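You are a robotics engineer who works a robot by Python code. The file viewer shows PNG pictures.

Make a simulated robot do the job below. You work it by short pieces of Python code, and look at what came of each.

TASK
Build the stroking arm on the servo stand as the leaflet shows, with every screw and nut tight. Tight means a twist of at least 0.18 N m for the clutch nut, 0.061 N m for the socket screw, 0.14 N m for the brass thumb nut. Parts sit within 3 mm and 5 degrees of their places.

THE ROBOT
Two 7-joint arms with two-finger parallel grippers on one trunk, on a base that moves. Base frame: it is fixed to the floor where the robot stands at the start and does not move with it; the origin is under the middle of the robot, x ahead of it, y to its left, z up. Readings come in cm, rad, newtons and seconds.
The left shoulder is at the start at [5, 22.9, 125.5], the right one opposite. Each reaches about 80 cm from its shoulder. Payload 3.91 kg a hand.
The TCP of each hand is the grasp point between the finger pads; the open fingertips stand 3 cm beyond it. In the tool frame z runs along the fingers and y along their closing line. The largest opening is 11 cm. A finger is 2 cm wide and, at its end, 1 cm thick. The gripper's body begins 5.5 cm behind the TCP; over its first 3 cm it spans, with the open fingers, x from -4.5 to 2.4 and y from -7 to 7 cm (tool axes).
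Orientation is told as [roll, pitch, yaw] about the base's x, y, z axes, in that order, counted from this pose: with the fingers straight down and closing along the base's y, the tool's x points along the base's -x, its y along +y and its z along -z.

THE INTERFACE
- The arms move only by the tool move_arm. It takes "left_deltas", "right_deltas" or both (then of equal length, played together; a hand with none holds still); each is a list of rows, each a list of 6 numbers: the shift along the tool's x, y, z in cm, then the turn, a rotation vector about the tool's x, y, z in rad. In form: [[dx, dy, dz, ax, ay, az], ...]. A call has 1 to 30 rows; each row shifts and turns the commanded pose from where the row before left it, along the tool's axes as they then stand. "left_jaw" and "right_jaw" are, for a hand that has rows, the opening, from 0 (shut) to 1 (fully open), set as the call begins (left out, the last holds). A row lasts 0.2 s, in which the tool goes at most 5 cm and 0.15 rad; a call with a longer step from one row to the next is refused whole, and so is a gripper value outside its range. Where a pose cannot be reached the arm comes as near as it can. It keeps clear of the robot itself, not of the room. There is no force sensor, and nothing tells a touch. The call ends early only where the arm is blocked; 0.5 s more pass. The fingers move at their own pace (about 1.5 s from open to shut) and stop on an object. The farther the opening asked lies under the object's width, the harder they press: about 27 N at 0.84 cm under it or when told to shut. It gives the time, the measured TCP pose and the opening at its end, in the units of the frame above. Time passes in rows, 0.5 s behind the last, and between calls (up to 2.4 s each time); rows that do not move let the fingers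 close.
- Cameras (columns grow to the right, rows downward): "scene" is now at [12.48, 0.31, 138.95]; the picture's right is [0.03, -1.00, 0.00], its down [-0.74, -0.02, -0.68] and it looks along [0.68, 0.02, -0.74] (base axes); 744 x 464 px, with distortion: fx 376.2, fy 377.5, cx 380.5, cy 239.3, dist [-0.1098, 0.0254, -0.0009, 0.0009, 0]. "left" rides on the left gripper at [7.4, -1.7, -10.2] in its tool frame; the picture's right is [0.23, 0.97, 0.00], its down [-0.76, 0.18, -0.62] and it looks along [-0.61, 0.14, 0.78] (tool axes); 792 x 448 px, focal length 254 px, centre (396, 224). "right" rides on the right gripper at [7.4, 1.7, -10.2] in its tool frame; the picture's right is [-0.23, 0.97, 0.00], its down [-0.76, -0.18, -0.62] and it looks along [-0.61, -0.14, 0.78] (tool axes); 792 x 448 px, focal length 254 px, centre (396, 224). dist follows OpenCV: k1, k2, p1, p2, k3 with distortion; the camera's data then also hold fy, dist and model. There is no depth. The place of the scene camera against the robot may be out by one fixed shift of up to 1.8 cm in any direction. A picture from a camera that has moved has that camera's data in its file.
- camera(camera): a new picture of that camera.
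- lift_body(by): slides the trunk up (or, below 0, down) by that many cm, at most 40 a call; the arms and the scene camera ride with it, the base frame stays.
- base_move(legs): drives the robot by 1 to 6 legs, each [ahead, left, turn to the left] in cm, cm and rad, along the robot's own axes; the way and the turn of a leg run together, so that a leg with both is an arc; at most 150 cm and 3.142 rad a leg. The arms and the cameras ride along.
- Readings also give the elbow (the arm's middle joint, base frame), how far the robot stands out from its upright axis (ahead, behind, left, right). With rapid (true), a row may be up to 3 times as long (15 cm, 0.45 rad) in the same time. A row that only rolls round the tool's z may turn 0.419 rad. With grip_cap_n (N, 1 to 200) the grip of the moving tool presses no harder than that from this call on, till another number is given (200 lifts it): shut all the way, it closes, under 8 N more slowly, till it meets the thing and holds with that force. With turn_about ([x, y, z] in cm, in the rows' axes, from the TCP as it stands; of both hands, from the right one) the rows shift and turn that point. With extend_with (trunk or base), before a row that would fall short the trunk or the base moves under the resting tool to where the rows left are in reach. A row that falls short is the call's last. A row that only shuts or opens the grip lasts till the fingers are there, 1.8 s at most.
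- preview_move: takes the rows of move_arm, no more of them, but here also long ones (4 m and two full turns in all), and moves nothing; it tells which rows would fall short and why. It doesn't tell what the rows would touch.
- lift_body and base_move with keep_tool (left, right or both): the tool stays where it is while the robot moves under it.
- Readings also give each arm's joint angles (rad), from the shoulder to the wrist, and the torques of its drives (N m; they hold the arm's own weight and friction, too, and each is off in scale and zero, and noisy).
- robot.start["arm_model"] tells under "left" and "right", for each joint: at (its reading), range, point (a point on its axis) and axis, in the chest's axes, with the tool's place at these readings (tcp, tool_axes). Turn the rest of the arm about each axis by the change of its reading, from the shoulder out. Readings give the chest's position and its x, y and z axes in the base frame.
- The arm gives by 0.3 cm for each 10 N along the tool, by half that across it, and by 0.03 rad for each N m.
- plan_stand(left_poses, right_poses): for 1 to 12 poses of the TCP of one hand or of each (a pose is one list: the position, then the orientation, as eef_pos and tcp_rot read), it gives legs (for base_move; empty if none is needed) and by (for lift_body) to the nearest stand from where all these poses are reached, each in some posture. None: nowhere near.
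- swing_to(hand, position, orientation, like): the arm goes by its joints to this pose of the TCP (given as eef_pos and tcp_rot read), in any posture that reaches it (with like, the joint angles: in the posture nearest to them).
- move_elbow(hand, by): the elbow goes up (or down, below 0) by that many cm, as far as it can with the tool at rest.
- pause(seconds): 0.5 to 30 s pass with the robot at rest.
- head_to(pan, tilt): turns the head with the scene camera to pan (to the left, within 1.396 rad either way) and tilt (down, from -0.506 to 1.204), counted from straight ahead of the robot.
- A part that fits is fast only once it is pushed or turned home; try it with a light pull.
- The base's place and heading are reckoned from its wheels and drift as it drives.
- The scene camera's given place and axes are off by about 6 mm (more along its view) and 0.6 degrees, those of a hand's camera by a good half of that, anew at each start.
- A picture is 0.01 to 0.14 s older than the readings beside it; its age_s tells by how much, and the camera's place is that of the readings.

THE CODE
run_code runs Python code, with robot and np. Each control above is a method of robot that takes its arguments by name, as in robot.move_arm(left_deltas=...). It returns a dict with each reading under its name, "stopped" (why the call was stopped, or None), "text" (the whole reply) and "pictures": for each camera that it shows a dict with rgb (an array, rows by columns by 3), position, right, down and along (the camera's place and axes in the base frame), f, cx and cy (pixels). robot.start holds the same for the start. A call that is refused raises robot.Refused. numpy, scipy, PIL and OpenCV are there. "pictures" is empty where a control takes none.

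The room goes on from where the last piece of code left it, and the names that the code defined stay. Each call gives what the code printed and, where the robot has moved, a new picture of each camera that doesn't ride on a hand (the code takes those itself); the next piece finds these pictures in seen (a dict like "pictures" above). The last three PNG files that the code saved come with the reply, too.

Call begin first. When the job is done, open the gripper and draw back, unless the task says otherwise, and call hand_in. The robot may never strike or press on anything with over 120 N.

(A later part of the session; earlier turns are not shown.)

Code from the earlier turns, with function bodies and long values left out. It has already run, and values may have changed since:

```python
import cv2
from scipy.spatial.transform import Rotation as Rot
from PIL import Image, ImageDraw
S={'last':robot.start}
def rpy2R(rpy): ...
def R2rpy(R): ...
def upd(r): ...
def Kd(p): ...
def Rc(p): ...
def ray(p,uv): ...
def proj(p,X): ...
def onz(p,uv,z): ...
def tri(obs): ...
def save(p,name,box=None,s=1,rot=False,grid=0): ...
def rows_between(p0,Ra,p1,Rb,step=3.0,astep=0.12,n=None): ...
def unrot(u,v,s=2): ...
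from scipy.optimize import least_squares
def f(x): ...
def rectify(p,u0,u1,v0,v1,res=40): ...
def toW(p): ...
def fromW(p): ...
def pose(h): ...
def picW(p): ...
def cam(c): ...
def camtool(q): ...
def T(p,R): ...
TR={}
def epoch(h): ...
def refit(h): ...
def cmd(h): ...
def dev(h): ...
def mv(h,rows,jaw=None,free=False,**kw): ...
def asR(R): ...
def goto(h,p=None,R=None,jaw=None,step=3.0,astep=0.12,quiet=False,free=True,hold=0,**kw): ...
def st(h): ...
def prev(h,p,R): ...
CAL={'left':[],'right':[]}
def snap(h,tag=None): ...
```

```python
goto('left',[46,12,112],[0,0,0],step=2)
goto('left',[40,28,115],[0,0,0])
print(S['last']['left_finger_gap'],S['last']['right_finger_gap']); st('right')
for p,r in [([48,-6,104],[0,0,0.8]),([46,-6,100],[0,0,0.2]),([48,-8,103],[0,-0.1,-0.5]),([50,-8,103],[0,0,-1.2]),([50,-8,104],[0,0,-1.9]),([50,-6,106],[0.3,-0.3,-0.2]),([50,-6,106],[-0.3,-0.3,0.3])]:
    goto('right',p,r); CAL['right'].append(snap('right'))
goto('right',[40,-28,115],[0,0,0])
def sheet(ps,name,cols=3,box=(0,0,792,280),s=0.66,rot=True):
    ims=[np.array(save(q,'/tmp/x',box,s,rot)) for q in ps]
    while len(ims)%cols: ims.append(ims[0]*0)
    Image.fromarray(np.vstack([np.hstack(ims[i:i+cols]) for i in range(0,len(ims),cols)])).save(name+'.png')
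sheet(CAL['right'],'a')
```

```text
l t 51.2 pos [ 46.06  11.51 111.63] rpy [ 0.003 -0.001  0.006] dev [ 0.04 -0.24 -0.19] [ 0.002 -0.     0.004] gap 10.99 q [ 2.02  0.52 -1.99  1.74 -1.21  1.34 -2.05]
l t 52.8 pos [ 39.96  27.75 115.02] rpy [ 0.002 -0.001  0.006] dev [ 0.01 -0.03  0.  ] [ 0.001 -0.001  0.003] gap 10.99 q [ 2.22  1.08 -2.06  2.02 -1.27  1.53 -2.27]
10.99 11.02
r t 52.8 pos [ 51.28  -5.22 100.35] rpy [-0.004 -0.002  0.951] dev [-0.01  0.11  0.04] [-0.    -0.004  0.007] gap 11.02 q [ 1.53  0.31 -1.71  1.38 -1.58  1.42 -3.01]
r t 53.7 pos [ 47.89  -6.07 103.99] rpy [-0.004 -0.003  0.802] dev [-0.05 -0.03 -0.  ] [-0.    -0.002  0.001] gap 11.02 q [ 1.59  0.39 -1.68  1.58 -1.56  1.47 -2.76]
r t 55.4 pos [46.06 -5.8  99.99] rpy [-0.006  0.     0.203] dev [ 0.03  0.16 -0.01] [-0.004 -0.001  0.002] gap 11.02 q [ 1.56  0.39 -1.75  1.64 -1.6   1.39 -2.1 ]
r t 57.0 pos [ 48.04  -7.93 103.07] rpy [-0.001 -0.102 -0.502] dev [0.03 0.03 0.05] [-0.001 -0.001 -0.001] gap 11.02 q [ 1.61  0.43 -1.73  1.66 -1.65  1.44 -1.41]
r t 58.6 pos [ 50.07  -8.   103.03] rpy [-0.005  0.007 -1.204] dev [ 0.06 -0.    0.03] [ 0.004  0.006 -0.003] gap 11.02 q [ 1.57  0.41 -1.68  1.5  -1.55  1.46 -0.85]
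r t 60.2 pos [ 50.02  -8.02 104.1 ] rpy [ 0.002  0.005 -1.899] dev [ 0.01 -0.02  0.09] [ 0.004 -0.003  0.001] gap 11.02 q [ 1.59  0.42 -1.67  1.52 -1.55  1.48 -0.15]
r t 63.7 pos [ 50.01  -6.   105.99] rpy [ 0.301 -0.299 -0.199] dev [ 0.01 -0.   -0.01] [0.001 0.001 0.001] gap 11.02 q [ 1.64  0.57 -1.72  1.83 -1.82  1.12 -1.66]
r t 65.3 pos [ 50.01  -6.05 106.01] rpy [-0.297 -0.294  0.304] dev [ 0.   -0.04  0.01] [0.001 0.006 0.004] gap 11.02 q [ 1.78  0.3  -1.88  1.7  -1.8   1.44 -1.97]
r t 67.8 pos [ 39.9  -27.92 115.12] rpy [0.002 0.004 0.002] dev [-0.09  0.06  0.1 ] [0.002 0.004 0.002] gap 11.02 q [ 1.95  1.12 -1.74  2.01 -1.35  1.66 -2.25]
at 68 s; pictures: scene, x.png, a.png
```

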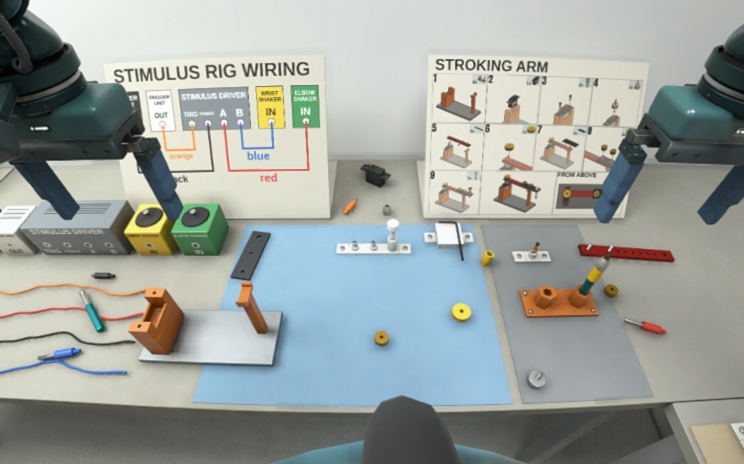

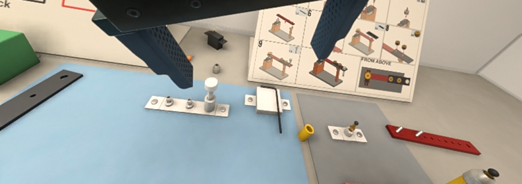

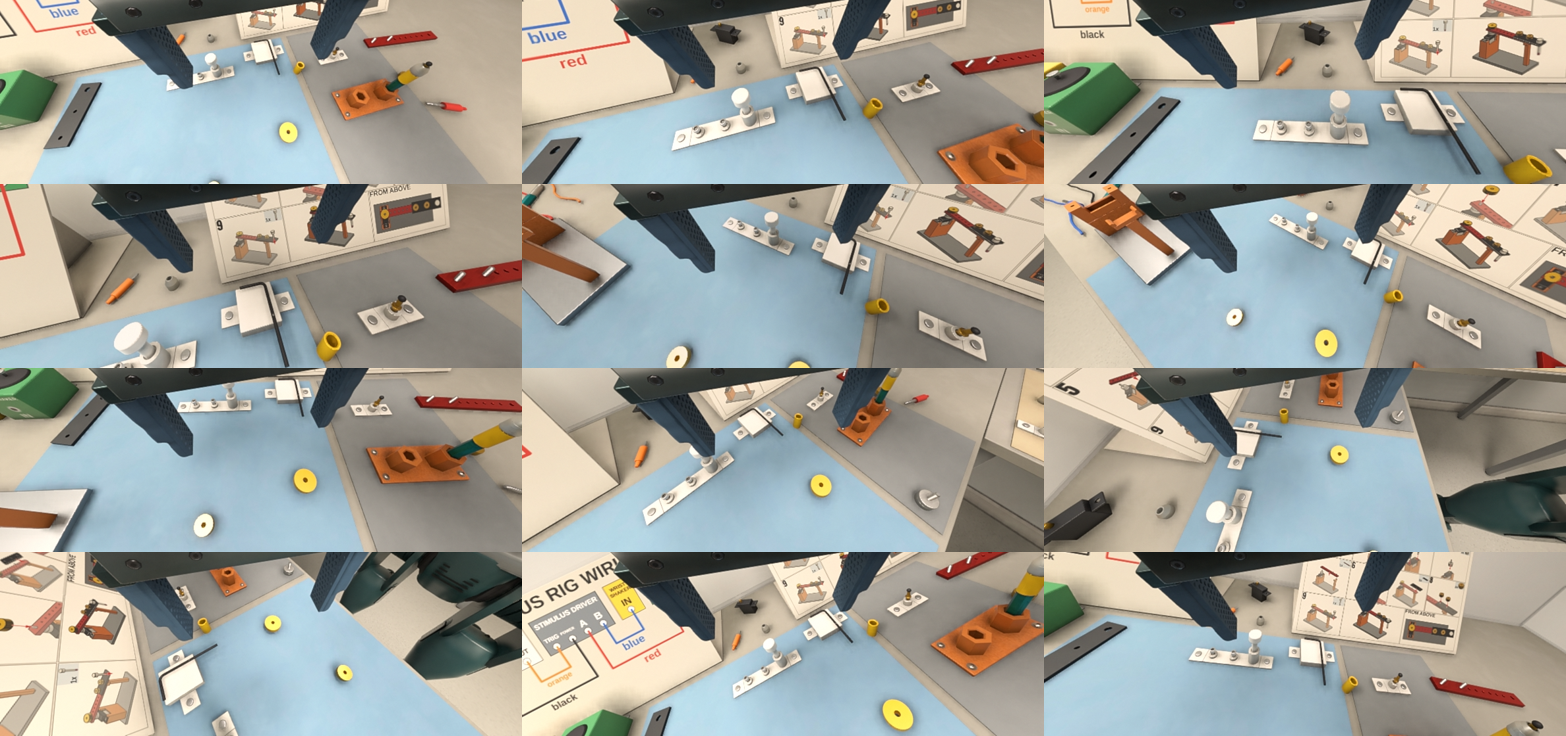

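```python
def crop(p,box=None,s=1,rot=False):
    im=Image.fromarray(p['rgb'] if isinstance(p,dict) else p)
    if box is not None: im=im.crop([int(round(b)) for b in box])
    im=im.resize((int(im.width*s),int(im.height*s)),Image.BICUBIC)
    return np.array(im.rotate(180) if rot else im)
def tile(ims,name,cols=3):
    ims=list(ims); H=max(i.shape[0] for i in ims); W=max(i.shape[1] for i in ims)
    ims=[np.pad(i,((0,H-i.shape[0]+2),(0,W-i.shape[1]+2),(0,0))) for i in ims]
    while len(ims)%cols: ims.append(ims[0]*0)
    Image.fromarray(np.vstack([np.hstack(ims[i:i+cols]) for i in range(0,len(ims),cols)])).save(name+'.png')
def sheet(ps,name,cols=3,box=(0,0,792,280),s=0.66,rot=True): tile([crop(q,box,s,rot) for q in ps],name,cols)
goto('right',[34,-34,115],[0,0,0])
epoch('left')
goto('left',[46,8,112],[0,0,0])
for p,r in [([48,0,108],[0,0,0]),([56,-3,101],[0,-0.2,-0.2]),([57,2,99],[0,-0.3,-0.3]),([52,-3,100],[0,0,-0.7]),([48,-3,104],[0,0,-0.7]),([46,-3,100],[0,0,-0.2]),([48,0,103],[0,-0.1,0.5]),([50,0,103],[0,0,1.2]),([50,0,104],[0,0,1.9]),([50,-3,106],[-0.3,-0.3,0.2]),([50,-3,106],[0.3,-0.3,-0.3])]:
    goto('left',p,r); CAL['left'].append(snap('left'))
goto('left',[46,10,112],[0,0,0])
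sheet(CAL['left'],'a')
```

```text
r t 68.9 pos [ 34.01 -34.11 114.98] rpy [0.002 0.002 0.004] dev [-0.01 -0.08 -0.01] [0.001 0.002 0.003] gap 11.02 q [ 1.97  1.41 -1.7   2.18 -1.36  1.75 -2.37]
l t 70.8 pos [ 46.01   7.87 112.06] rpy [ 0.002 -0.005  0.005] dev [-0.01 -0.07  0.02] [ 0.002 -0.002  0.004] gap 10.99 q [ 2.02  0.42 -1.97  1.69 -1.19  1.34 -2.  ]
l t 72.1 pos [ 48.01   0.05 108.05] rpy [ 0.     0.    -0.002] dev [0.01 0.02 0.03] [ 0.     0.    -0.002] gap 10.99 q [ 1.9   0.16 -1.97  1.44 -1.19  1.29 -1.98]
l t 73.3 pos [ 56.13  -2.98 101.09] rpy [-0.005 -0.196 -0.2  ] dev [0.11 0.01 0.06] [-0.003  0.005 -0.001] gap 10.99 q [ 1.71  0.01 -2.02  1.13 -1.4   1.1  -2.24]
l t 74.2 pos [57.01  1.98 98.97] rpy [-0.002 -0.3   -0.305] dev [ 0.01 -0.01 -0.02] [-0.002  0.    -0.005] gap 10.99 q [ 1.73  0.17 -2.1   1.31 -1.52  0.92 -2.28]
l t 75.6 pos [ 52.04  -2.88 100.03] rpy [ 0.002 -0.001 -0.7  ] dev [0.03 0.1  0.02] [ 0.001 -0.001 -0.   ] gap 10.99 q [ 1.68  0.   -1.99  1.13 -1.29  1.24 -2.78]
l t 76.5 pos [ 48.08  -3.03 103.96] rpy [ 0.001 -0.005 -0.696] dev [ 0.06 -0.02 -0.03] [-0.002 -0.004  0.003] gap 10.99 q [ 1.78  0.08 -1.96  1.37 -1.28  1.26 -2.63]
l t 78.0 pos [46.06 -2.97 99.98] rpy [ 0.001  0.004 -0.193] dev [ 0.05  0.03 -0.02] [0.001 0.003 0.006] gap 10.99 q [ 1.76  0.06 -2.05  1.43 -1.29  1.15 -2.07]
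l t 79.5 pos [ 47.96   0.01 103.03] rpy [-0.004 -0.102  0.504] dev [-0.03  0.01  0.03] [-0.002 -0.003  0.003] gap 10.99 q [ 1.91  0.09 -2.13  1.5  -1.27  1.12 -1.37]
l t 81.2 pos [ 49.91   0.05 103.06] rpy [-0.001  0.006  1.202] dev [-0.08  0.04  0.05] [-0.006  0.001  0.002] gap 10.99 q [ 1.88  0.08 -2.15  1.35 -1.1   1.13 -0.86]
l t 82.8 pos [ 49.9    0.19 104.  ] rpy [-0.002  0.004  1.906] dev [-0.09  0.18 -0.  ] [-0.003 -0.003  0.006] gap 10.99 q [ 1.96  0.04 -2.23  1.35 -1.    1.09 -0.2 ]
l t 86.2 pos [ 49.97  -3.07 106.03] rpy [-0.297 -0.298  0.194] dev [-0.03 -0.07  0.03] [ 0.002  0.002 -0.005] gap 10.99 q [ 2.    0.16 -2.16  1.67 -1.51  0.76 -1.5 ]
l t 88.5 pos [ 49.89  -3.06 106.02] rpy [ 0.296 -0.297 -0.302] dev [-0.1  -0.05  0.02] [-0.003  0.004 -0.003] gap 10.99 q [ 2.02 -0.11 -2.19  1.47 -1.42  1.16 -1.93]
l t 90.0 pos [ 45.9   10.03 111.96] rpy [-0.002 -0.002  0.   ] dev [-0.09  0.03 -0.03] [-0.002 -0.002 -0.   ] gap 10.99 q [ 2.12  0.44 -2.11  1.72 -1.1   1.24 -2.07]
at 90 s; pictures: scene, a.png
```

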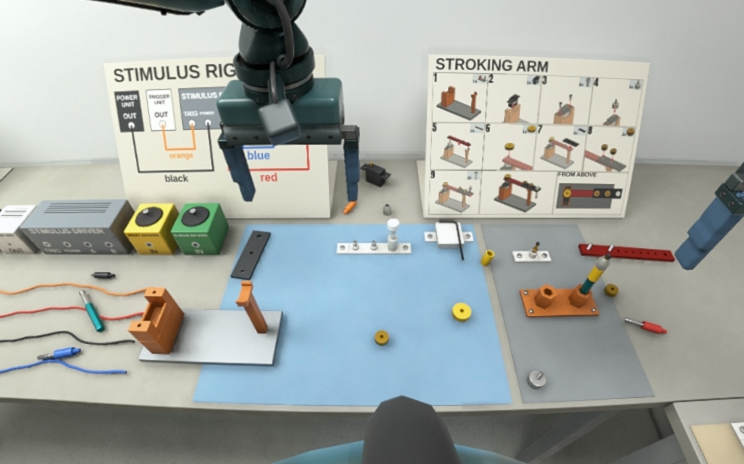

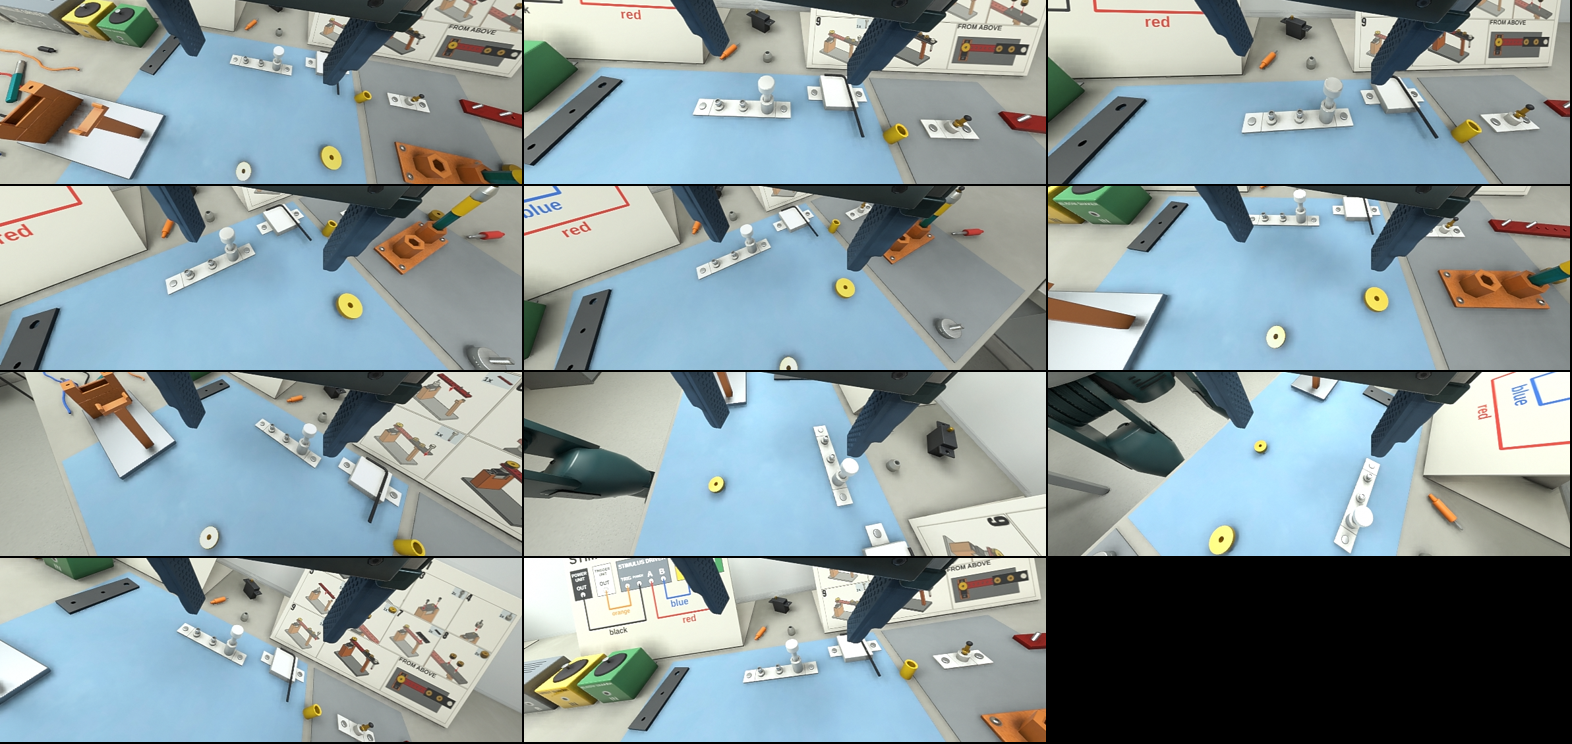

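```python
def ur(x,y,box=(150,0,700,260),s=2.8): return (box[2]-x/s-0.5, box[3]-y/s-0.5)
C=CAL['right']
F={}
for n,o in dict(rackL=[(1,418,531),(2,672,492)],rackR=[(1,782,435),(2,1076,508),(3,530,670)],keyL=[(1,895,329),(2,1218,416),(3,715,504)],keyR=[(1,1070,286),(2,1471,423),(3,950,439)],bitL=[(1,1359,340),(3,1326,523)],bitR=[(1,1473,308),(3,1477,476)],matBR=[(1,1063,219),(2,1453,335),(3,962,343)],greyBL=[(1,1099,213),(2,1500,335),(3,1004,334)],leafBL=[(1,846,236),(2,1145,293),(3,686,367)],screw1=[(1,483,489),(2,744,467)],screw2=[(1,596,461),(2,866,470)],spline=[(1,582,46),(2,871,37)],keytip=[(1,1113,455),(3,962,721)],keyshort=[(1,921,246),(2,1256,324),(3,763,387)]).items():
    X,e=tri([(C[i],ur(x,y)) for i,x,y in o]); F[n]=X; print(n,X,e)
def ortho(p,c,half=2.0,res=40,ex=(0,-1,0),ey=(-1,0,0)):
    hx,hy=(half,half) if np.isscalar(half) else half
    a=(np.arange(int(round(2*hx*res)))+.5)/res-hx; b=(np.arange(int(round(2*hy*res)))+.5)/res-hy
    U,V=np.meshgrid(a,b); X=np.array(c,float)+U[...,None]*np.array(ex,float)+V[...,None]*np.array(ey,float)
    Xc=(X-p['position'])@Rc(p)
    if 'dist' in p: uv=proj(p,X.reshape(-1,3)).reshape(U.shape+(2,))
    else: uv=Xc[...,:2]/Xc[...,2:]*p['f']+[p['cx'],p['cy']]
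    uv[Xc[...,2]<0.5]=-100
    uv=uv.astype(np.float32)
    return cv2.remap(p['rgb'],uv[...,0],uv[...,1],cv2.INTER_CUBIC)
tile([ortho(q,(52,-5,85),(32,22),12) for q in [C[0],C[6],CAL['left'][0],CAL['left'][5]]],'a',2)
```

```text
rackL [59.148  8.925 83.726] [0.087, 0.087]
rackR [58.44  -3.447 85.514] [0.113, 0.104, 0.032]
keyL [61.322 -8.197 85.555] [0.098, 0.055, 0.046]
keyR [ 61.362 -15.312  85.647] [0.064, 0.047, 0.019]
bitL [ 56.531 -23.876  86.006] [0.044, 0.044]
bitR [ 56.338 -27.971  86.69 ] [0.028, 0.028]
matBR [ 64.828 -16.885  85.207] [0.112, 0.045, 0.069]
greyBL [ 64.887 -18.507  85.085] [0.02, 0.049, 0.065]
leafBL [66.568 -7.434 85.002] [0.118, 0.076, 0.048]
screw1 [59.383  6.415 85.008] [0.078, 0.078]
screw2 [59.036  2.549 85.766] [0.045, 0.045]
spline [79.636  3.431 88.558] [0.089, 0.089]
keytip [ 54.687 -13.22   87.078] [0.028, 0.028]
keyshort [ 64.044 -10.056  86.527] [0.099, 0.05, 0.051]
at 90 s; pictures: a.png
```

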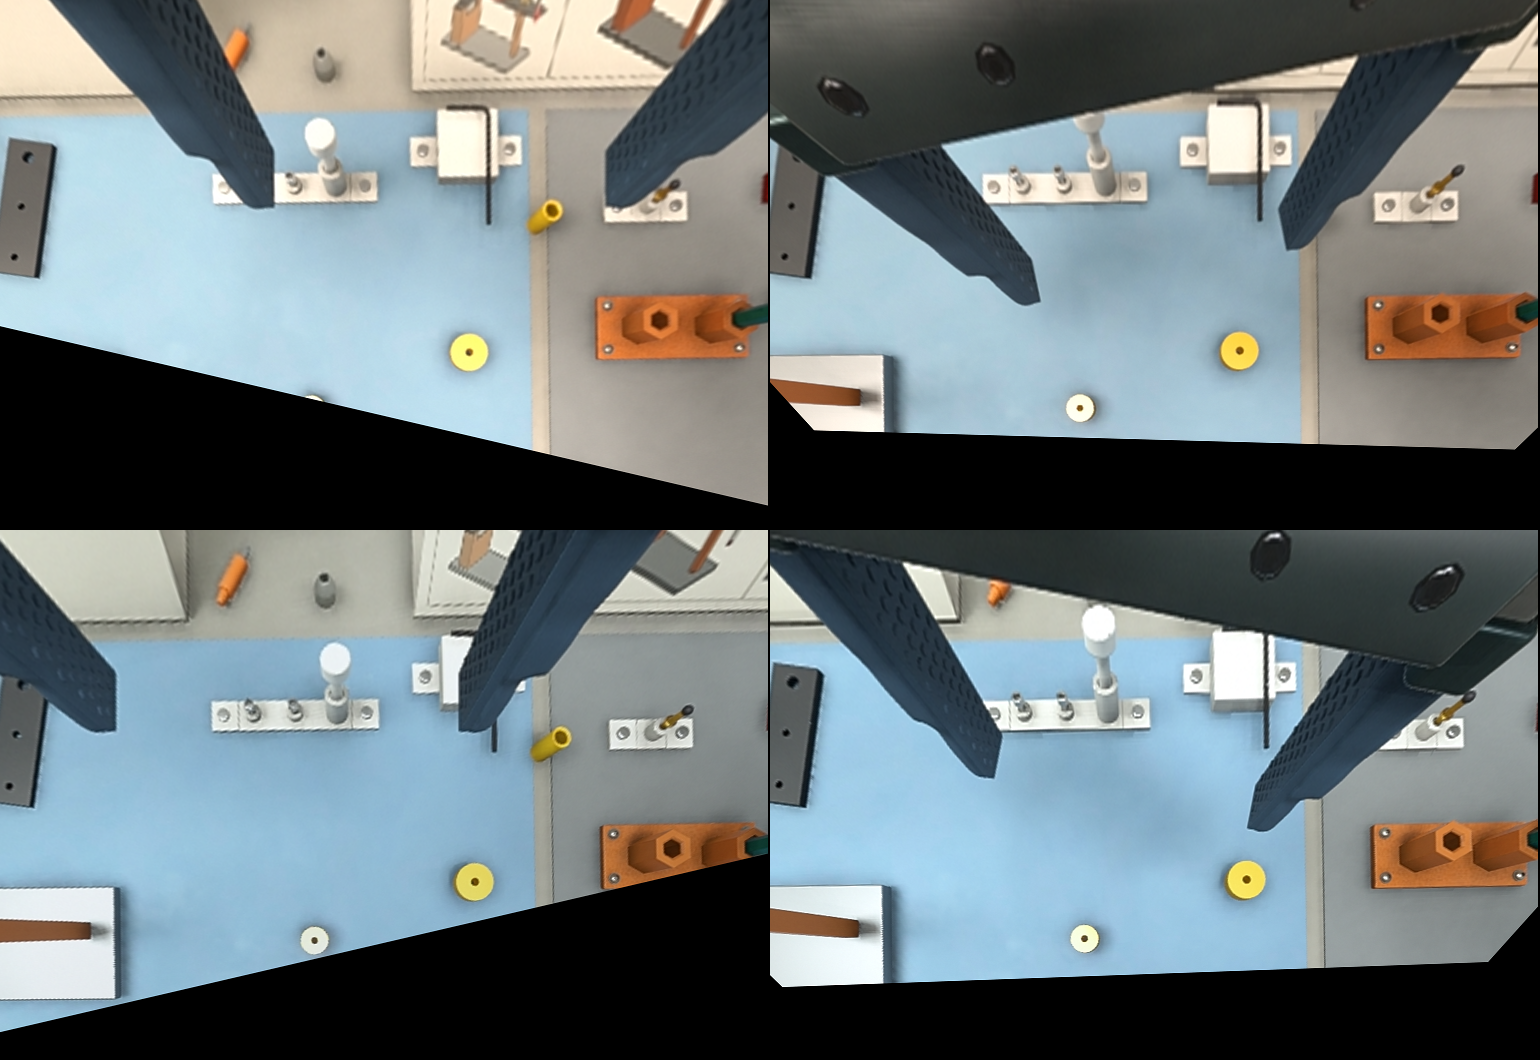

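```python
MASK={}
for h in CAL:
    stack=np.array([q['rgb'].astype(float).mean(2) for q in CAL[h]])
    m=(np.percentile(stack,80,axis=0)<95).astype(np.uint8); m[275:]=1
    m=cv2.morphologyEx(m,cv2.MORPH_CLOSE,np.ones((15,15),np.uint8)); m=cv2.dilate(m,np.ones((7,7),np.uint8)); MASK[h]=m
def o2w(px,py,z): return np.array([74-py/12,27-px/12,z])
FE=dict(rackL=o2w(224,187,85.3),rackR=o2w(365,186,85.3),keyL=o2w(423,151,85.3),keyR=o2w(510,150,85.3),bitL=o2w(620,206,85.3),or1=o2w(608,306,85.4),or2=o2w(608,349,85.4),yel=np.array([44.6,-11.8,86.]),brass=np.array([40.0,1.1,86.]),pl1=o2w(28,157,85.4),pl2=o2w(21,206,85.4),pl3=o2w(14,257,85.4),mat=np.array([64.8,-17.6,85.05]),stand=np.array([44.3,17.6,85.8]))
HALF=dict(yel=1.9,brass=1.5,mat=1.6,stand=1.2,or1=0.9,or2=0.9,pl1=0.9,pl2=0.9,pl3=0.9)
def vis(q,c,half):
    m={**q,'rgb':(1-MASK[q['name']])*255}; return ortho(m,c,half,8).min()>200
def gray(a): return cv2.GaussianBlur(a.astype(np.float32)@np.array([.5,.3,.2],np.float32),(0,0),1.5)
def feat(a):
    a=cv2.GaussianBlur(a.astype(np.float32),(0,0),1.5); return a/a.mean((0,1))
def match(ref,q,c,half,sr=0.5,res=30):
    big=feat(ortho(q,c,half+sr,res)); r=cv2.matchTemplate(big,ref,cv2.TM_CCOEFF_NORMED)
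    j,i=np.unravel_index(r.argmax(),r.shape)
    if not(0<i<r.shape[1]-1 and 0<j<r.shape[0]-1): return None,0
    di=.5*(r[j,i-1]-r[j,i+1])/(r[j,i-1]-2*r[j,i]+r[j,i+1]); dj=.5*(r[j-1,i]-r[j+1,i])/(r[j-1,i]-2*r[j,i]+r[j+1,i])
    n=(r.shape[0]-1)/2
    return c+np.array([-(j+dj-n)/res,-(i+di-n)/res,0]),r.max()
ALL=CAL['right']+CAL['left']
def collect(views,sr=0.5):
    obs=[];refs=[]
    for n,c in FE.items():
        half=HALF.get(n,1.1)
        vs=[k for k,q in enumerate(views) if vis(q,c,half+0.3)]
        def qual(q):
            d=q['position']-c; return d[2]/np.linalg.norm(d)**1.5
        k0=max(vs,key=lambda k:qual(views[k])); ref=feat(ortho(views[k0],c,half,30)); refs.append(ortho(views[k0],c,2,40))
        cnt=0
        for k in vs:
            X,sc=match(ref,views[k],c,half,sr)
            d=views[k]['position']-c
            if sc>0.8 and d[2]/np.linalg.norm(d)>0.5: obs.append((k,n,proj(views[k],X),sc));cnt+=1
        print(n,len(vs),cnt,end='; ')
    return obs,refs
OBS,refs=collect(ALL); tile(refs,'a',7)
NOM={}
for h in CAL:
    ts=[camtool(q) for q in CAL[h]]; NOM[h]=T(np.mean([t[0] for t in ts],0),Rot.from_rotvec([t[1] for t in ts]).mean().as_matrix())
    print(h,NOM[h][:3,3],np.std([t[0] for t in ts],0),np.std([t[1] for t in ts],0))
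def dT(x): return T(x[:3],Rot.from_rotvec(x[3:6]).as_matrix())
def BA(views,obs,src='cam',sp=0.04,sa=0.0025):
    names=list(FE); nv=len(views)
    base=[]
    for q in views:
        if src=='cam': base.append(T(q['position'],Rc(q))@np.linalg.inv(NOM[q['name']]))
        elif src=='tcp': base.append(T(*q['tcp']))
        else: base.append(q['tr']['T0']@q['A'])
    ki=np.array([o[0] for o in obs]); ni=np.array([names.index(o[1]) for o in obs]); uv=np.array([o[2] for o in obs])
    def un(x): return {'left':NOM['left']@dT(x[0:6]),'right':NOM['right']@dT(x[6:12])},x[12:12+6*nv].reshape(nv,6),x[12+6*nv:].reshape(-1,3)
    def f(x):
        M,dv,X=un(x); Cs=np.array([base[k]@dT(dv[k])@M[views[k]['name']] for k in range(nv)])
        Xc=np.einsum('nji,nj->ni',Cs[ki,:3,:3],X[ni]-Cs[ki,:3,3])
        e=Xc[:,:2]/Xc[:,2:]*254.4+[396,224]-uv
        return np.r_[e.ravel()/0.3,(dv/([sp]*3+[sa]*3)).ravel(),x[:12]/([.4]*3+[.01]*3+[.4]*3+[.01]*3)]
    x0=np.r_[np.zeros(12+6*nv),np.array([FE[n] for n in names]).ravel()]
    s=least_squares(f,x0,loss='soft_l1',x_scale='jac'); M,dv,X=un(s.x)
    cov=np.linalg.inv(s.jac.T@s.jac)
    print('\n',src,'cost',s.cost,'px',np.median(np.abs(s.fun[:2*len(obs)]))*.3,'dv',dv.std(0),'\n',s.x[:12],'\n',np.sqrt(np.diag(cov))[:12])
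    return M,dv,dict(zip(names,X)),base
for src in('cam','tcp','cmd'): out=BA(ALL,OBS,src); print({k:list(v.round(2)) for k,v in out[2].items()} if src=='cam' else '')
```

```text
rackL 16 14; rackR 20 20; keyL 20 20; keyR 16 8; bitL 15 10; or1 10 7; or2 8 6; yel 9 6; brass 6 3; pl1 13 9; pl2 12 10; pl3 6 5; mat 11 11; stand 8 7; left [  7.428  -1.774 -10.245] [0.099 0.079 0.092] [0.001 0.001 0.001]
right [  7.332   1.749 -10.133] [0.088 0.065 0.062] [0.001 0.001 0.001]

 cam cost 53.640064984513444 px 0.06894918190262445 dv [0.036 0.028 0.042 0.002 0.002 0.003] 
 [ 0.015 -0.074 -0.009  0.    -0.004 -0.001 -0.409  0.266 -0.308 -0.001  0.004  0.001] 
 [0.065 0.083 0.082 0.002 0.002 0.002 0.058 0.087 0.08  0.002 0.002 0.002]
{'rackL': [np.float64(58.1), np.float64(8.18), np.float64(85.58)], 'rackR': [np.float64(58.48), np.float64(-3.76), np.float64(85.67)], 'keyL': [np.float64(61.44), np.float64(-8.59), np.float64(85.53)], 'keyR': [np.float64(61.47), np.float64(-15.9), np.float64(85.65)], 'bitL': [np.float64(56.74), np.float64(-24.99), np.float64(85.8)], 'or1': [np.float64(48.47), np.float64(-23.96), np.float64(85.92)], 'or2': [np.float64(44.87), np.float64(-23.91), np.float64(85.98)], 'yel': [np.float64(44.58), np.float64(-12.15), np.float64(86.49)], 'brass': [np.float64(40.0), np.float64(0.95), np.float64(86.67)], 'pl1': [np.float64(60.4), np.float64(24.07), np.float64(85.78)], 'pl2': [np.float64(56.38), np.float64(24.57), np.float64(85.84)], 'pl3': [np.float64(52.5), np.float64(25.14), np.float64(85.82)], 'mat': [np.float64(64.96), np.float64(-18.1), np.float64(85.06)], 'stand': [np.float64(44.31), np.float64(17.01), np.float64(86.36)]}

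 tcp cost 39.30523103612358 px 0.06893364777350541 dv [0.023 0.028 0.019 0.001 0.001 0.003] 
 [ 0.022 -0.121  0.029 -0.    -0.007  0.001 -0.367  0.27  -0.249  0.001  0.     0.002] 
 [0.062 0.08  0.072 0.002 0.002 0.002 0.058 0.079 0.071 0.002 0.002 0.002]


 cmd cost 44.75175140298579 px 0.06495079066593235 dv [0.021 0.021 0.019 0.002 0.002 0.003] 
 [ 0.05  -0.004 -0.07   0.002 -0.006 -0.001 -0.336  0.329 -0.348  0.002  0.001 -0.002] 
 [0.061 0.08  0.077 0.002 0.002 0.003 0.059 0.08  0.076 0.002 0.002 0.002]
at 90 s; pictures: a.png
```

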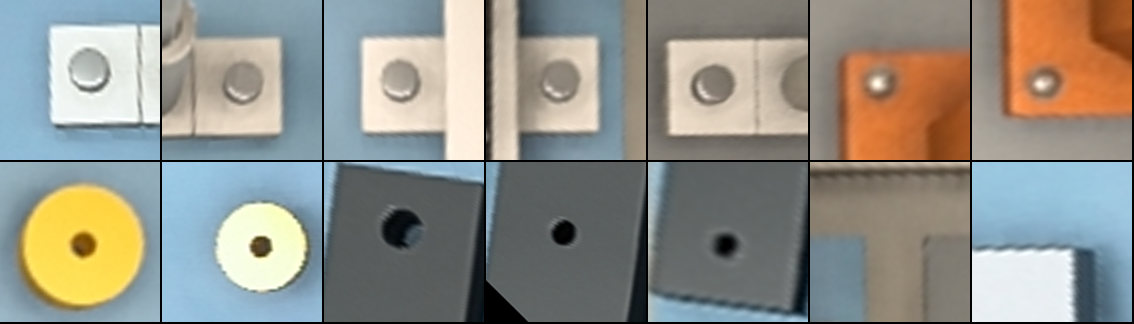

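```python
def avgT(Ts,w=None):
    Ts=np.array(Ts); return T(np.average(Ts[:,:3,3],0,w),Rot.from_matrix(Ts[:,:3,:3]).mean(w).as_matrix())
def toolT(q,usecmd=True):
    q0=q.get('raw',q)
    Ts=[T(q0['position'],Rc(q0))@np.linalg.inv(NOM[q['name']]),T(*q['tcp'])]
    if usecmd: Ts.append(q['tr']['T0']@q['A'])
    return avgT(Ts)
def withT(q,Tc):
    z=dict(q); z['raw']=q.get('raw',q); z['position']=Tc[:3,3].copy(); z['right'],z['down'],z['along']=Tc[:3,0],Tc[:3,1],Tc[:3,2]; return z
def BA(views,obs,sp=0.03,sa=0.002,prior=None):
    names=list(FE); nv=len(views); base=[toolT(q) for q in views]
    ki=np.array([o[0] for o in obs]); ni=np.array([names.index(o[1]) for o in obs]); uv=np.array([o[2] for o in obs])
    def un(x): return {'left':NOM['left']@dT(x[0:6]),'right':NOM['right']@dT(x[6:12])},x[12:12+6*nv].reshape(nv,6),x[12+6*nv:].reshape(-1,3)
    def f(x):
        M,dv,X=un(x); Cs=np.array([base[k]@dT(dv[k])@M[views[k]['name']] for k in range(nv)])
        Xc=np.einsum('nji,nj->ni',Cs[ki,:3,:3],X[ni]-Cs[ki,:3,3])
        e=Xc[:,:2]/Xc[:,2:]*254.4+[396,224]-uv
        return np.r_[e.ravel()/0.15,(dv/([sp]*3+[sa]*3)).ravel(),x[:12]/([.4]*3+[.01]*3+[.4]*3+[.01]*3)]
    x0=np.r_[np.zeros(12+6*nv),np.array([FE[n] for n in names]).ravel()]
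    s=least_squares(f,x0,loss='soft_l1',x_scale='jac'); M,dv,X=un(s.x)
    cov=np.linalg.pinv(s.jac.T@s.jac)
    print('\ncost',s.cost,'px',np.median(np.abs(s.fun[:2*len(obs)]))*.15,'dv',dv.std(0),'\n',s.x[:12],'\n',np.sqrt(np.diag(cov))[:12])
    return M,[withT(q,base[k]@dT(dv[k])@M[q['name']]) for k,q in enumerate(views)],dict(zip(names,X))
MOUNT,V2,FE=BA(ALL,OBS)
FE['yel']=np.array([44.63,-12.1,86.49])
for it in range(2):
    OBS,refs=collect(V2,0.3); MOUNT,V2,FE=BA(ALL,OBS)
for k,v in FE.items(): print(k,v)
print(MOUNT)
def snap(h,tag=None,usecmd=True):
    q=cam(h); q['cmd']=cmd(h); q['tag']=tag; q['A']=TR[h]['A'].copy(); q['tr']=TR[h]
    Tt=toolT(q,usecmd); z=withT(q,Tt@MOUNT[h]); z['T']=Tt; z['gap']=S['last'][h+'_finger_gap']; return z
tile(refs,'a',7)
```

```text
cost 68.68439995525608 px 0.04973937124454154 dv [0.021 0.021 0.021 0.001 0.001 0.003] 
 [ 0.034 -0.046 -0.026  0.001 -0.006 -0.001 -0.37   0.285 -0.315  0.     0.002  0.   ] 
 [0.041 0.053 0.055 0.001 0.002 0.002 0.038 0.055 0.054 0.001 0.002 0.002]
rackL 16 16; rackR 19 19; keyL 20 20; keyR 16 8; bitL 15 15; or1 10 10; or2 8 8; yel 8 7; brass 6 3; pl1 13 13; pl2 11 11; pl3 6 6; mat 10 10; stand 8 8; 
cost 72.91996564788045 px 0.04326425862129213 dv [0.021 0.022 0.022 0.001 0.001 0.003] 
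 [ 0.029 -0.056 -0.031  0.001 -0.006 -0.001 -0.372  0.284 -0.321  0.     0.002  0.   ] 
 [0.036 0.05  0.052 0.001 0.002 0.002 0.034 0.05  0.052 0.001 0.002 0.002]
rackL 16 16; rackR 18 18; keyL 20 20; keyR 16 9; bitL 15 15; or1 10 10; or2 8 8; yel 8 7; brass 6 3; pl1 13 13; pl2 11 11; pl3 6 6; mat 10 10; stand 8 8; 
cost 72.40066469639832 px 0.04336616766913437 dv [0.02  0.022 0.022 0.001 0.001 0.003] 
 [ 0.026 -0.06  -0.032  0.001 -0.006 -0.001 -0.376  0.281 -0.323 -0.     0.002  0.   ] 
 [0.036 0.051 0.052 0.001 0.002 0.002 0.034 0.05  0.052 0.001 0.002 0.002]
rackL [58.049  8.106 85.697]
rackR [58.419 -3.817 85.785]
keyL [61.314 -8.569 85.684]
keyR [ 61.37  -15.915  85.791]
bitL [ 56.633 -24.949  85.932]
or1 [ 48.409 -23.942  86.075]
or2 [ 44.813 -23.895  86.089]
yel [ 44.594 -12.085  86.61 ]
brass [39.997  0.941 86.741]
pl1 [60.405 24.044 85.751]
pl2 [56.384 24.546 85.805]
pl3 [52.514 25.088 85.84 ]
mat [ 64.744 -18.109  85.171]
stand [44.287 16.936 86.442]
{'left': array([[  0.225,  -0.761,  -0.608,   7.498],
       [  0.974,   0.179,   0.136,  -1.764],
       [  0.006,  -0.623,   0.782, -10.232],
       [  0.   ,   0.   ,   0.   ,   1.   ]]), 'right': array([[ -0.226,  -0.761,  -0.607,   7.399],
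       [  0.974,  -0.178,  -0.14 ,   1.379],
       [ -0.001,  -0.623,   0.782, -10.561],
       [  0.   ,   0.   ,   0.   ,   1.   ]])}
at 90 s; pictures: a.png
```

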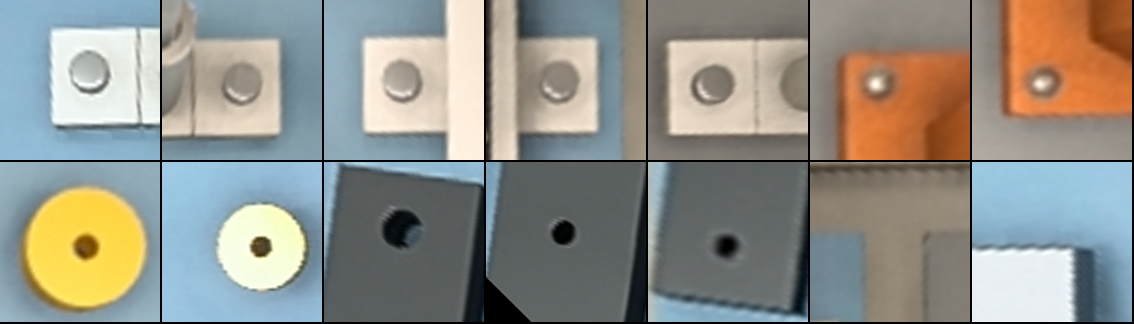

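```python
SV=[]
for p,r in [([44,26,106],[0,0,0]),([45,34,104],[0,0,0]),([41,34,103],[0,0,0]),([40,36,103],[0,0,1.57]),([41,22,104],[0,0,1.57]),([41,31,103],[0,0,1.57])]:
    goto('left',p,r); SV.append(snap('left'))
tile([crop(q,(200,0,620,250),1.85,True) for q in SV],'a',2)
```

```text
l t 91.6 pos [ 43.95  25.92 105.86] rpy [-0.001 -0.002  0.   ] dev [-0.04 -0.07 -0.12] [-0.001 -0.002 -0.   ] gap 10.99 q [ 2.04  0.92 -2.2   1.9  -1.37  1.26 -2.28]
l t 92.7 pos [ 45.05  33.84 104.  ] rpy [-0.001  0.     0.   ] dev [ 0.04 -0.15  0.  ] [-0.001  0.     0.   ] gap 10.99 q [ 1.97  1.09 -2.17  1.79 -1.44  1.3  -2.51]
l t 93.5 pos [ 40.89  34.09 103.12] rpy [ 0.002 -0.002  0.004] dev [-0.09  0.08  0.1 ] [ 0.002 -0.002  0.004] gap 10.99 q [ 1.95  1.21 -2.13  1.96 -1.53  1.33 -2.44]
l t 96.8 pos [ 39.98  35.98 102.96] rpy [0.003 0.001 1.571] dev [-0.01 -0.01 -0.03] [-0.001  0.003  0.001] gap 10.99 q [ 1.96  1.28 -2.14  1.96 -1.54  1.35 -0.92]
l t 98.4 pos [ 40.93  21.89 103.86] rpy [-0.001  0.     1.569] dev [-0.07 -0.11 -0.13] [ 0.    -0.001 -0.001] gap 10.99 q [ 1.9   0.9  -2.05  2.03 -1.48  1.29 -0.51]
l t 99.6 pos [ 40.82  30.94 102.81] rpy [0.002 0.005 1.567] dev [-0.17 -0.05 -0.18] [-0.005  0.002 -0.003] gap 10.99 q [ 1.94  1.15 -2.12  1.99 -1.52  1.31 -0.78]
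at 100 s; pictures: scene, a.png
```

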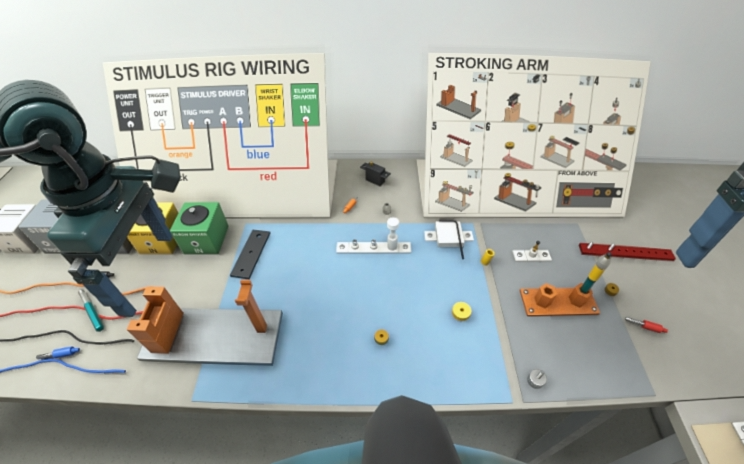

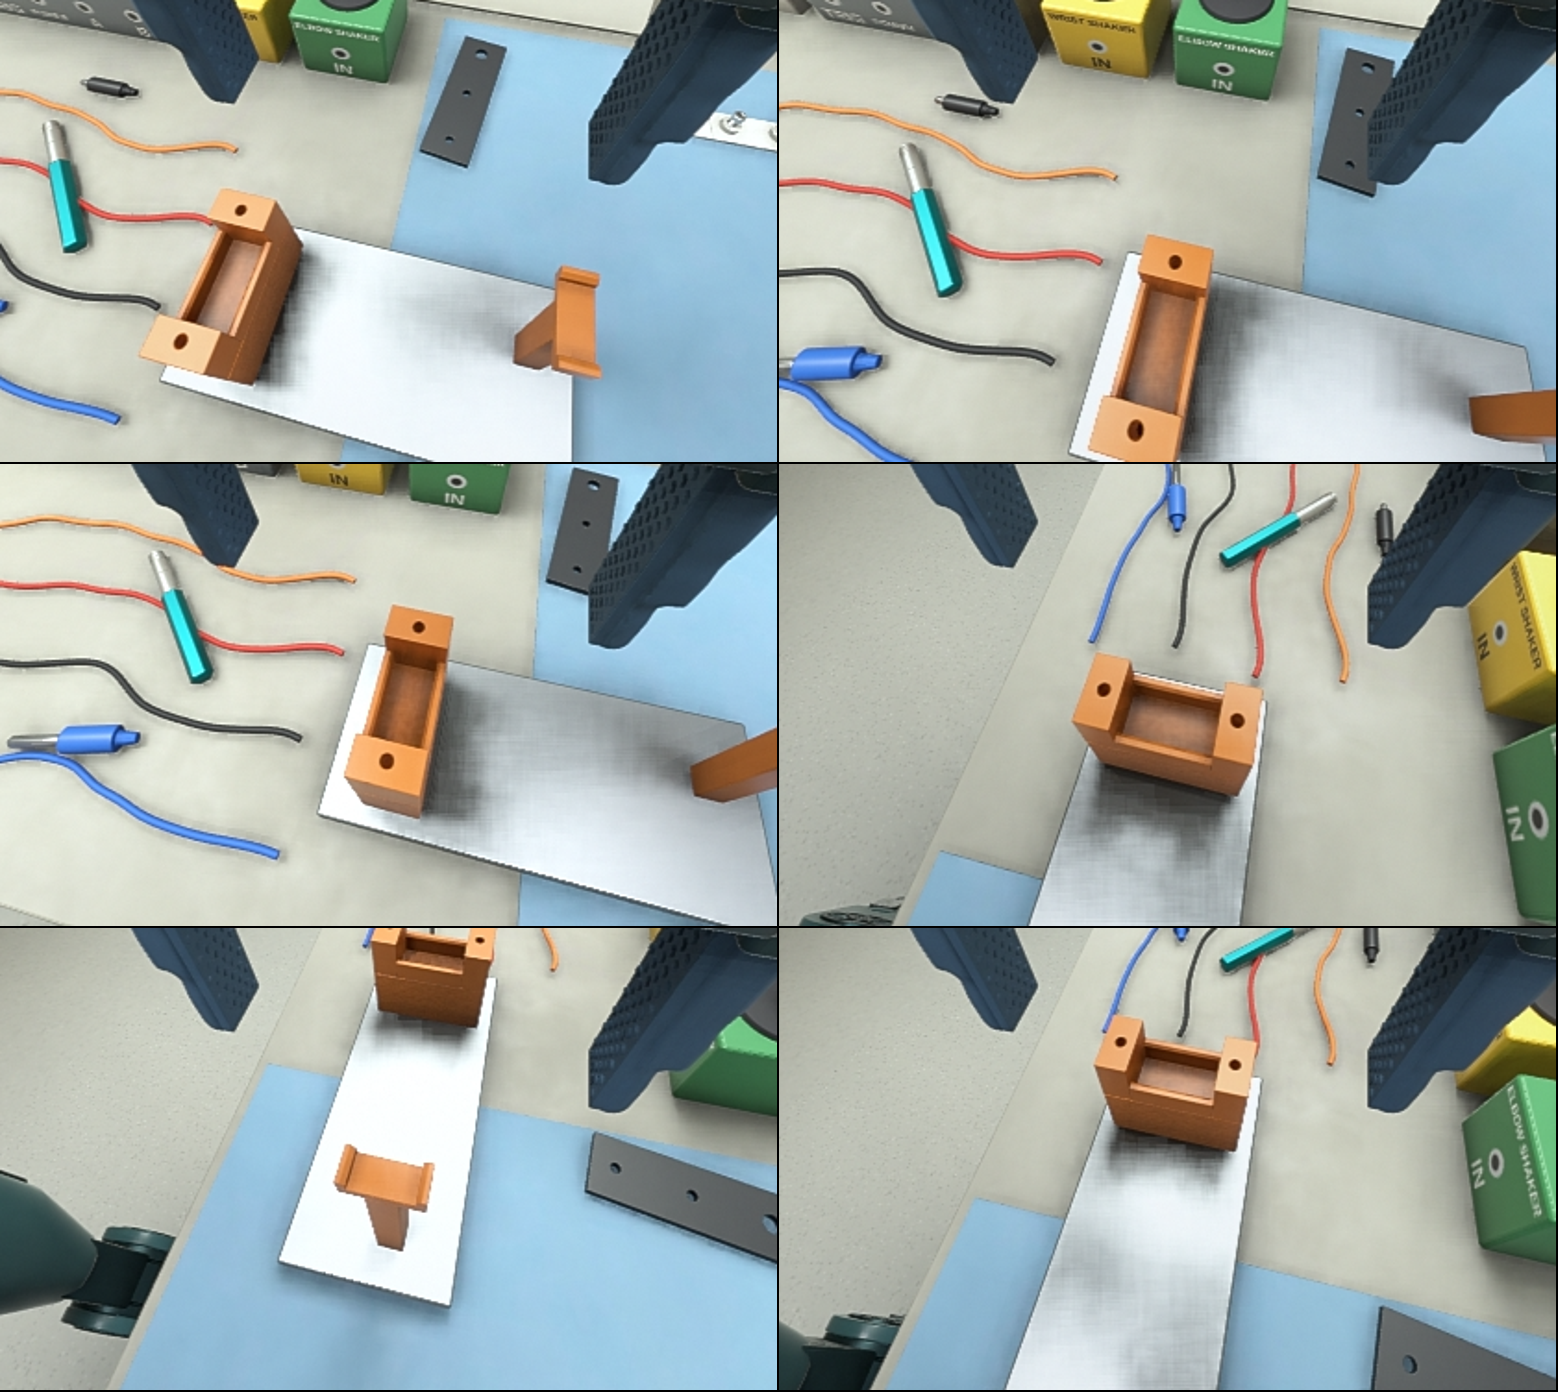

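```python
def untile(x,y,box,s,cols,rot=True):
    W=int((box[2]-box[0])*s);H=int((box[3]-box[1])*s); k=int(y//(H+2))*cols+int(x//(W+2)); x%=W+2;y%=H+2
    if rot: return k,(box[2]-(x+.5)/s-.5,box[3]-(y+.5)/s-.5)
    return k,(box[0]+(x+.5)/s-.5,box[1]+(y+.5)/s-.5)
def tt(views,pts,box,s,cols,rot=True):
    return tri([(views[k],uv) for k,uv in [untile(x,y,box,s,cols,rot) for x,y in pts]])
B=((200,0,620,250),1.85,2)
Hf,e=tt(SV,[(240,210),(1175,262),(418,627),(1237,720),(480,940),(1235,1065)],*B);print(Hf,e)
Hn,e=tt(SV,[(180,341),(1135,430),(386,761),(1103,689),(1120,1042)],*B);print(Hn,e)
print('fork',tt(SV,[(560,267),(433,1163)],*B),tt(SV,[(600,273),(426,1208)],*B),tt(SV,[(552,369),(347,1146)],*B),tt(SV,[(600,377),(335,1187)],*B))
def blob(q,c,r=0.45,dark=True,res=60,ch=None,show=None):
    a=ortho(q,c,r,res).astype(float); g=a.mean(2) if ch is None else a@np.array(ch,float)
    if not dark: g=-g
    n=g.shape[0]; yy,xx=np.mgrid[:n,:n]; rr=np.hypot(xx-(n-1)/2,yy-(n-1)/2)/res
    lo=np.percentile(g[rr<r*0.6],15); hi=np.median(g[(rr>r*0.8)&(rr<r)])
    m=((g<(lo+hi)/2)&(rr<r)).astype(np.uint8); k,lab,stt,cen=cv2.connectedComponentsWithStats(m)
    if k<2: return None,0
    i=1+np.argmax(stt[1:,4]); cnt=cv2.findContours((lab==i).astype(np.uint8),cv2.RETR_EXTERNAL,cv2.CHAIN_APPROX_NONE)[0][0]
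    hull=cv2.convexHull(cnt); M=cv2.moments(hull); cx,cy=M['m10']/M['m00'],M['m01']/M['m00']
    return np.array(c,float)+np.array([-(cy-(n-1)/2)/res,-(cx-(n-1)/2)/res,0]), 2*np.sqrt(M['m00']/np.pi)/res
def triblob(views,c,**kw):
    for it in range(2):
        o=[blob(q,c,**kw) for q in views]; c,e=tri([(q,proj(q,x[0])) for q,x in zip(views,o)])
    return c,e,np.round([x[1] for x in o],2)
Hf,e,d=triblob([SV[i] for i in(0,1,2,3,5)],Hf);print(Hf,e,d)
Hn,e,d=triblob([SV[i] for i in(0,1,2,3,5)],Hn);print(Hn,e,d,np.linalg.norm(Hf-Hn))
def ogrid(q,c,half=2.0,res=40,ex=(0,-1,0),ey=(-1,0,0),g=1.0,lab=True):
    a=ortho(q,c,half,res,ex,ey); im=Image.fromarray(a); d=ImageDraw.Draw(im); H,W=a.shape[:2]
    hx,hy=(half,half) if np.isscalar(half) else half
    for i in np.arange(-np.floor(hx/g),np.floor(hx/g)+1):
        for j in np.arange(-np.floor(hy/g),np.floor(hy/g)+1):
            x=W/2-.5+i*g*res;y=H/2-.5+j*g*res; L=6 if i==0 and j==0 else 2; col=(255,0,255) if i or j else (0,255,0)
            d.line([(x-L,y),(x+L,y)],fill=col); d.line([(x,y-L),(x,y+L)],fill=col)
    return np.array(im)
c=(Hf+Hn)/2
tile([ogrid(SV[i],c,(2.2,4.6),80) for i in(1,2,3,0)],'a',4)
```

```text
[42.395 33.89  93.578] [0.027, 0.057, 0.043, 0.023, 0.045, 0.053]
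[36.865 33.852 93.644] [0.044, 0.05, 0.063, 0.032, 0.063]
fork (array([42.317, 19.624, 96.885]), [0.004, 0.004]) (array([42.404, 18.135, 96.935]), [0.027, 0.027]) (array([39.039, 19.659, 96.37 ]), [0.008, 0.008]) (array([39.136, 18.121, 96.675]), [0.002, 0.002])
[42.368 33.864 93.657] [0.026, 0.039, 0.048, 0.005, 0.046] [0.51 0.53 0.53 0.54 0.52]
[36.869 33.843 93.644] [0.033, 0.04, 0.059, 0.025, 0.041] [0.53 0.54 0.53 0.53 0.52] 5.499242193419661
at 100 s; pictures: a.png
```

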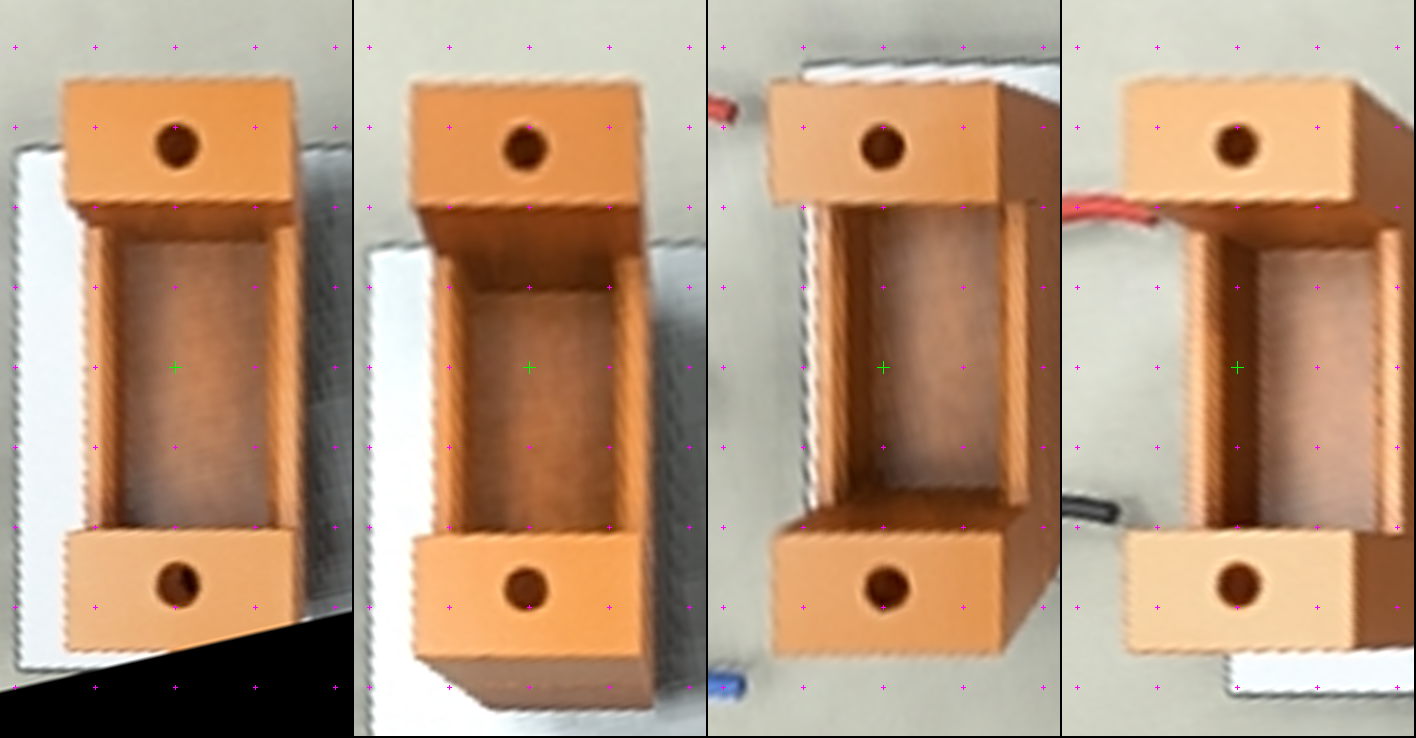

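```python
goto('left',[40,28,112],[0,0,0.8]); goto('left',[40,28,112],[0,0,0])
c=np.array([78.6,2,87.8])
vs=[V2[i] for i in (1,2,8,10,13,14,19,22)]
ims=[]
for q in vs:
    u,v=proj(q,c); ims.append(crop(q,(round(u)-45,round(v)-45,round(u)+45,round(v)+45),4.3,True)); print(q['position'],u,v)
tile(ims,'a',4)
tile([ogrid(q,c,5,38) for q in vs],'b',4)
```

```text
l t 101.5 pos [ 39.97  28.15 111.9 ] rpy [-0.001  0.     0.797] dev [-0.03  0.14 -0.09] [-0.    -0.001 -0.003] gap 10.99 q [ 2.05  1.12 -1.96  2.04 -1.37  1.52 -1.46]
l t 103.3 pos [ 39.94  28.1  111.93] rpy [ 0.     0.001 -0.003] dev [-0.05  0.09 -0.06] [ 0.     0.001 -0.003] gap 10.99 q [ 2.05  1.12 -1.96  2.04 -1.37  1.52 -2.26]
[ 46.738  -4.661 109.965] 481.6248601985842 235.32845974750632
[ 47.949   0.336 106.936] 381.26918963375465 235.77264957554385
[ 48.669  -0.676 113.606] 755.9104348048808 51.47446242379914
[ 39.675  -5.786 113.83 ] 450.99024774305883 202.02819736062878
[ 46.565  -2.845 109.566] 431.515992690464 253.3987127274439
[ 46.78    3.375 106.547] 415.1377413340692 243.72634873241344
[ 48.897  -7.567 113.355] 147.46013845581467 177.47465628855844
[ 39.109  -4.532 112.699] 402.2976011767433 213.45261038375142
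at 103 s; pictures: scene, a.png, b.png
```

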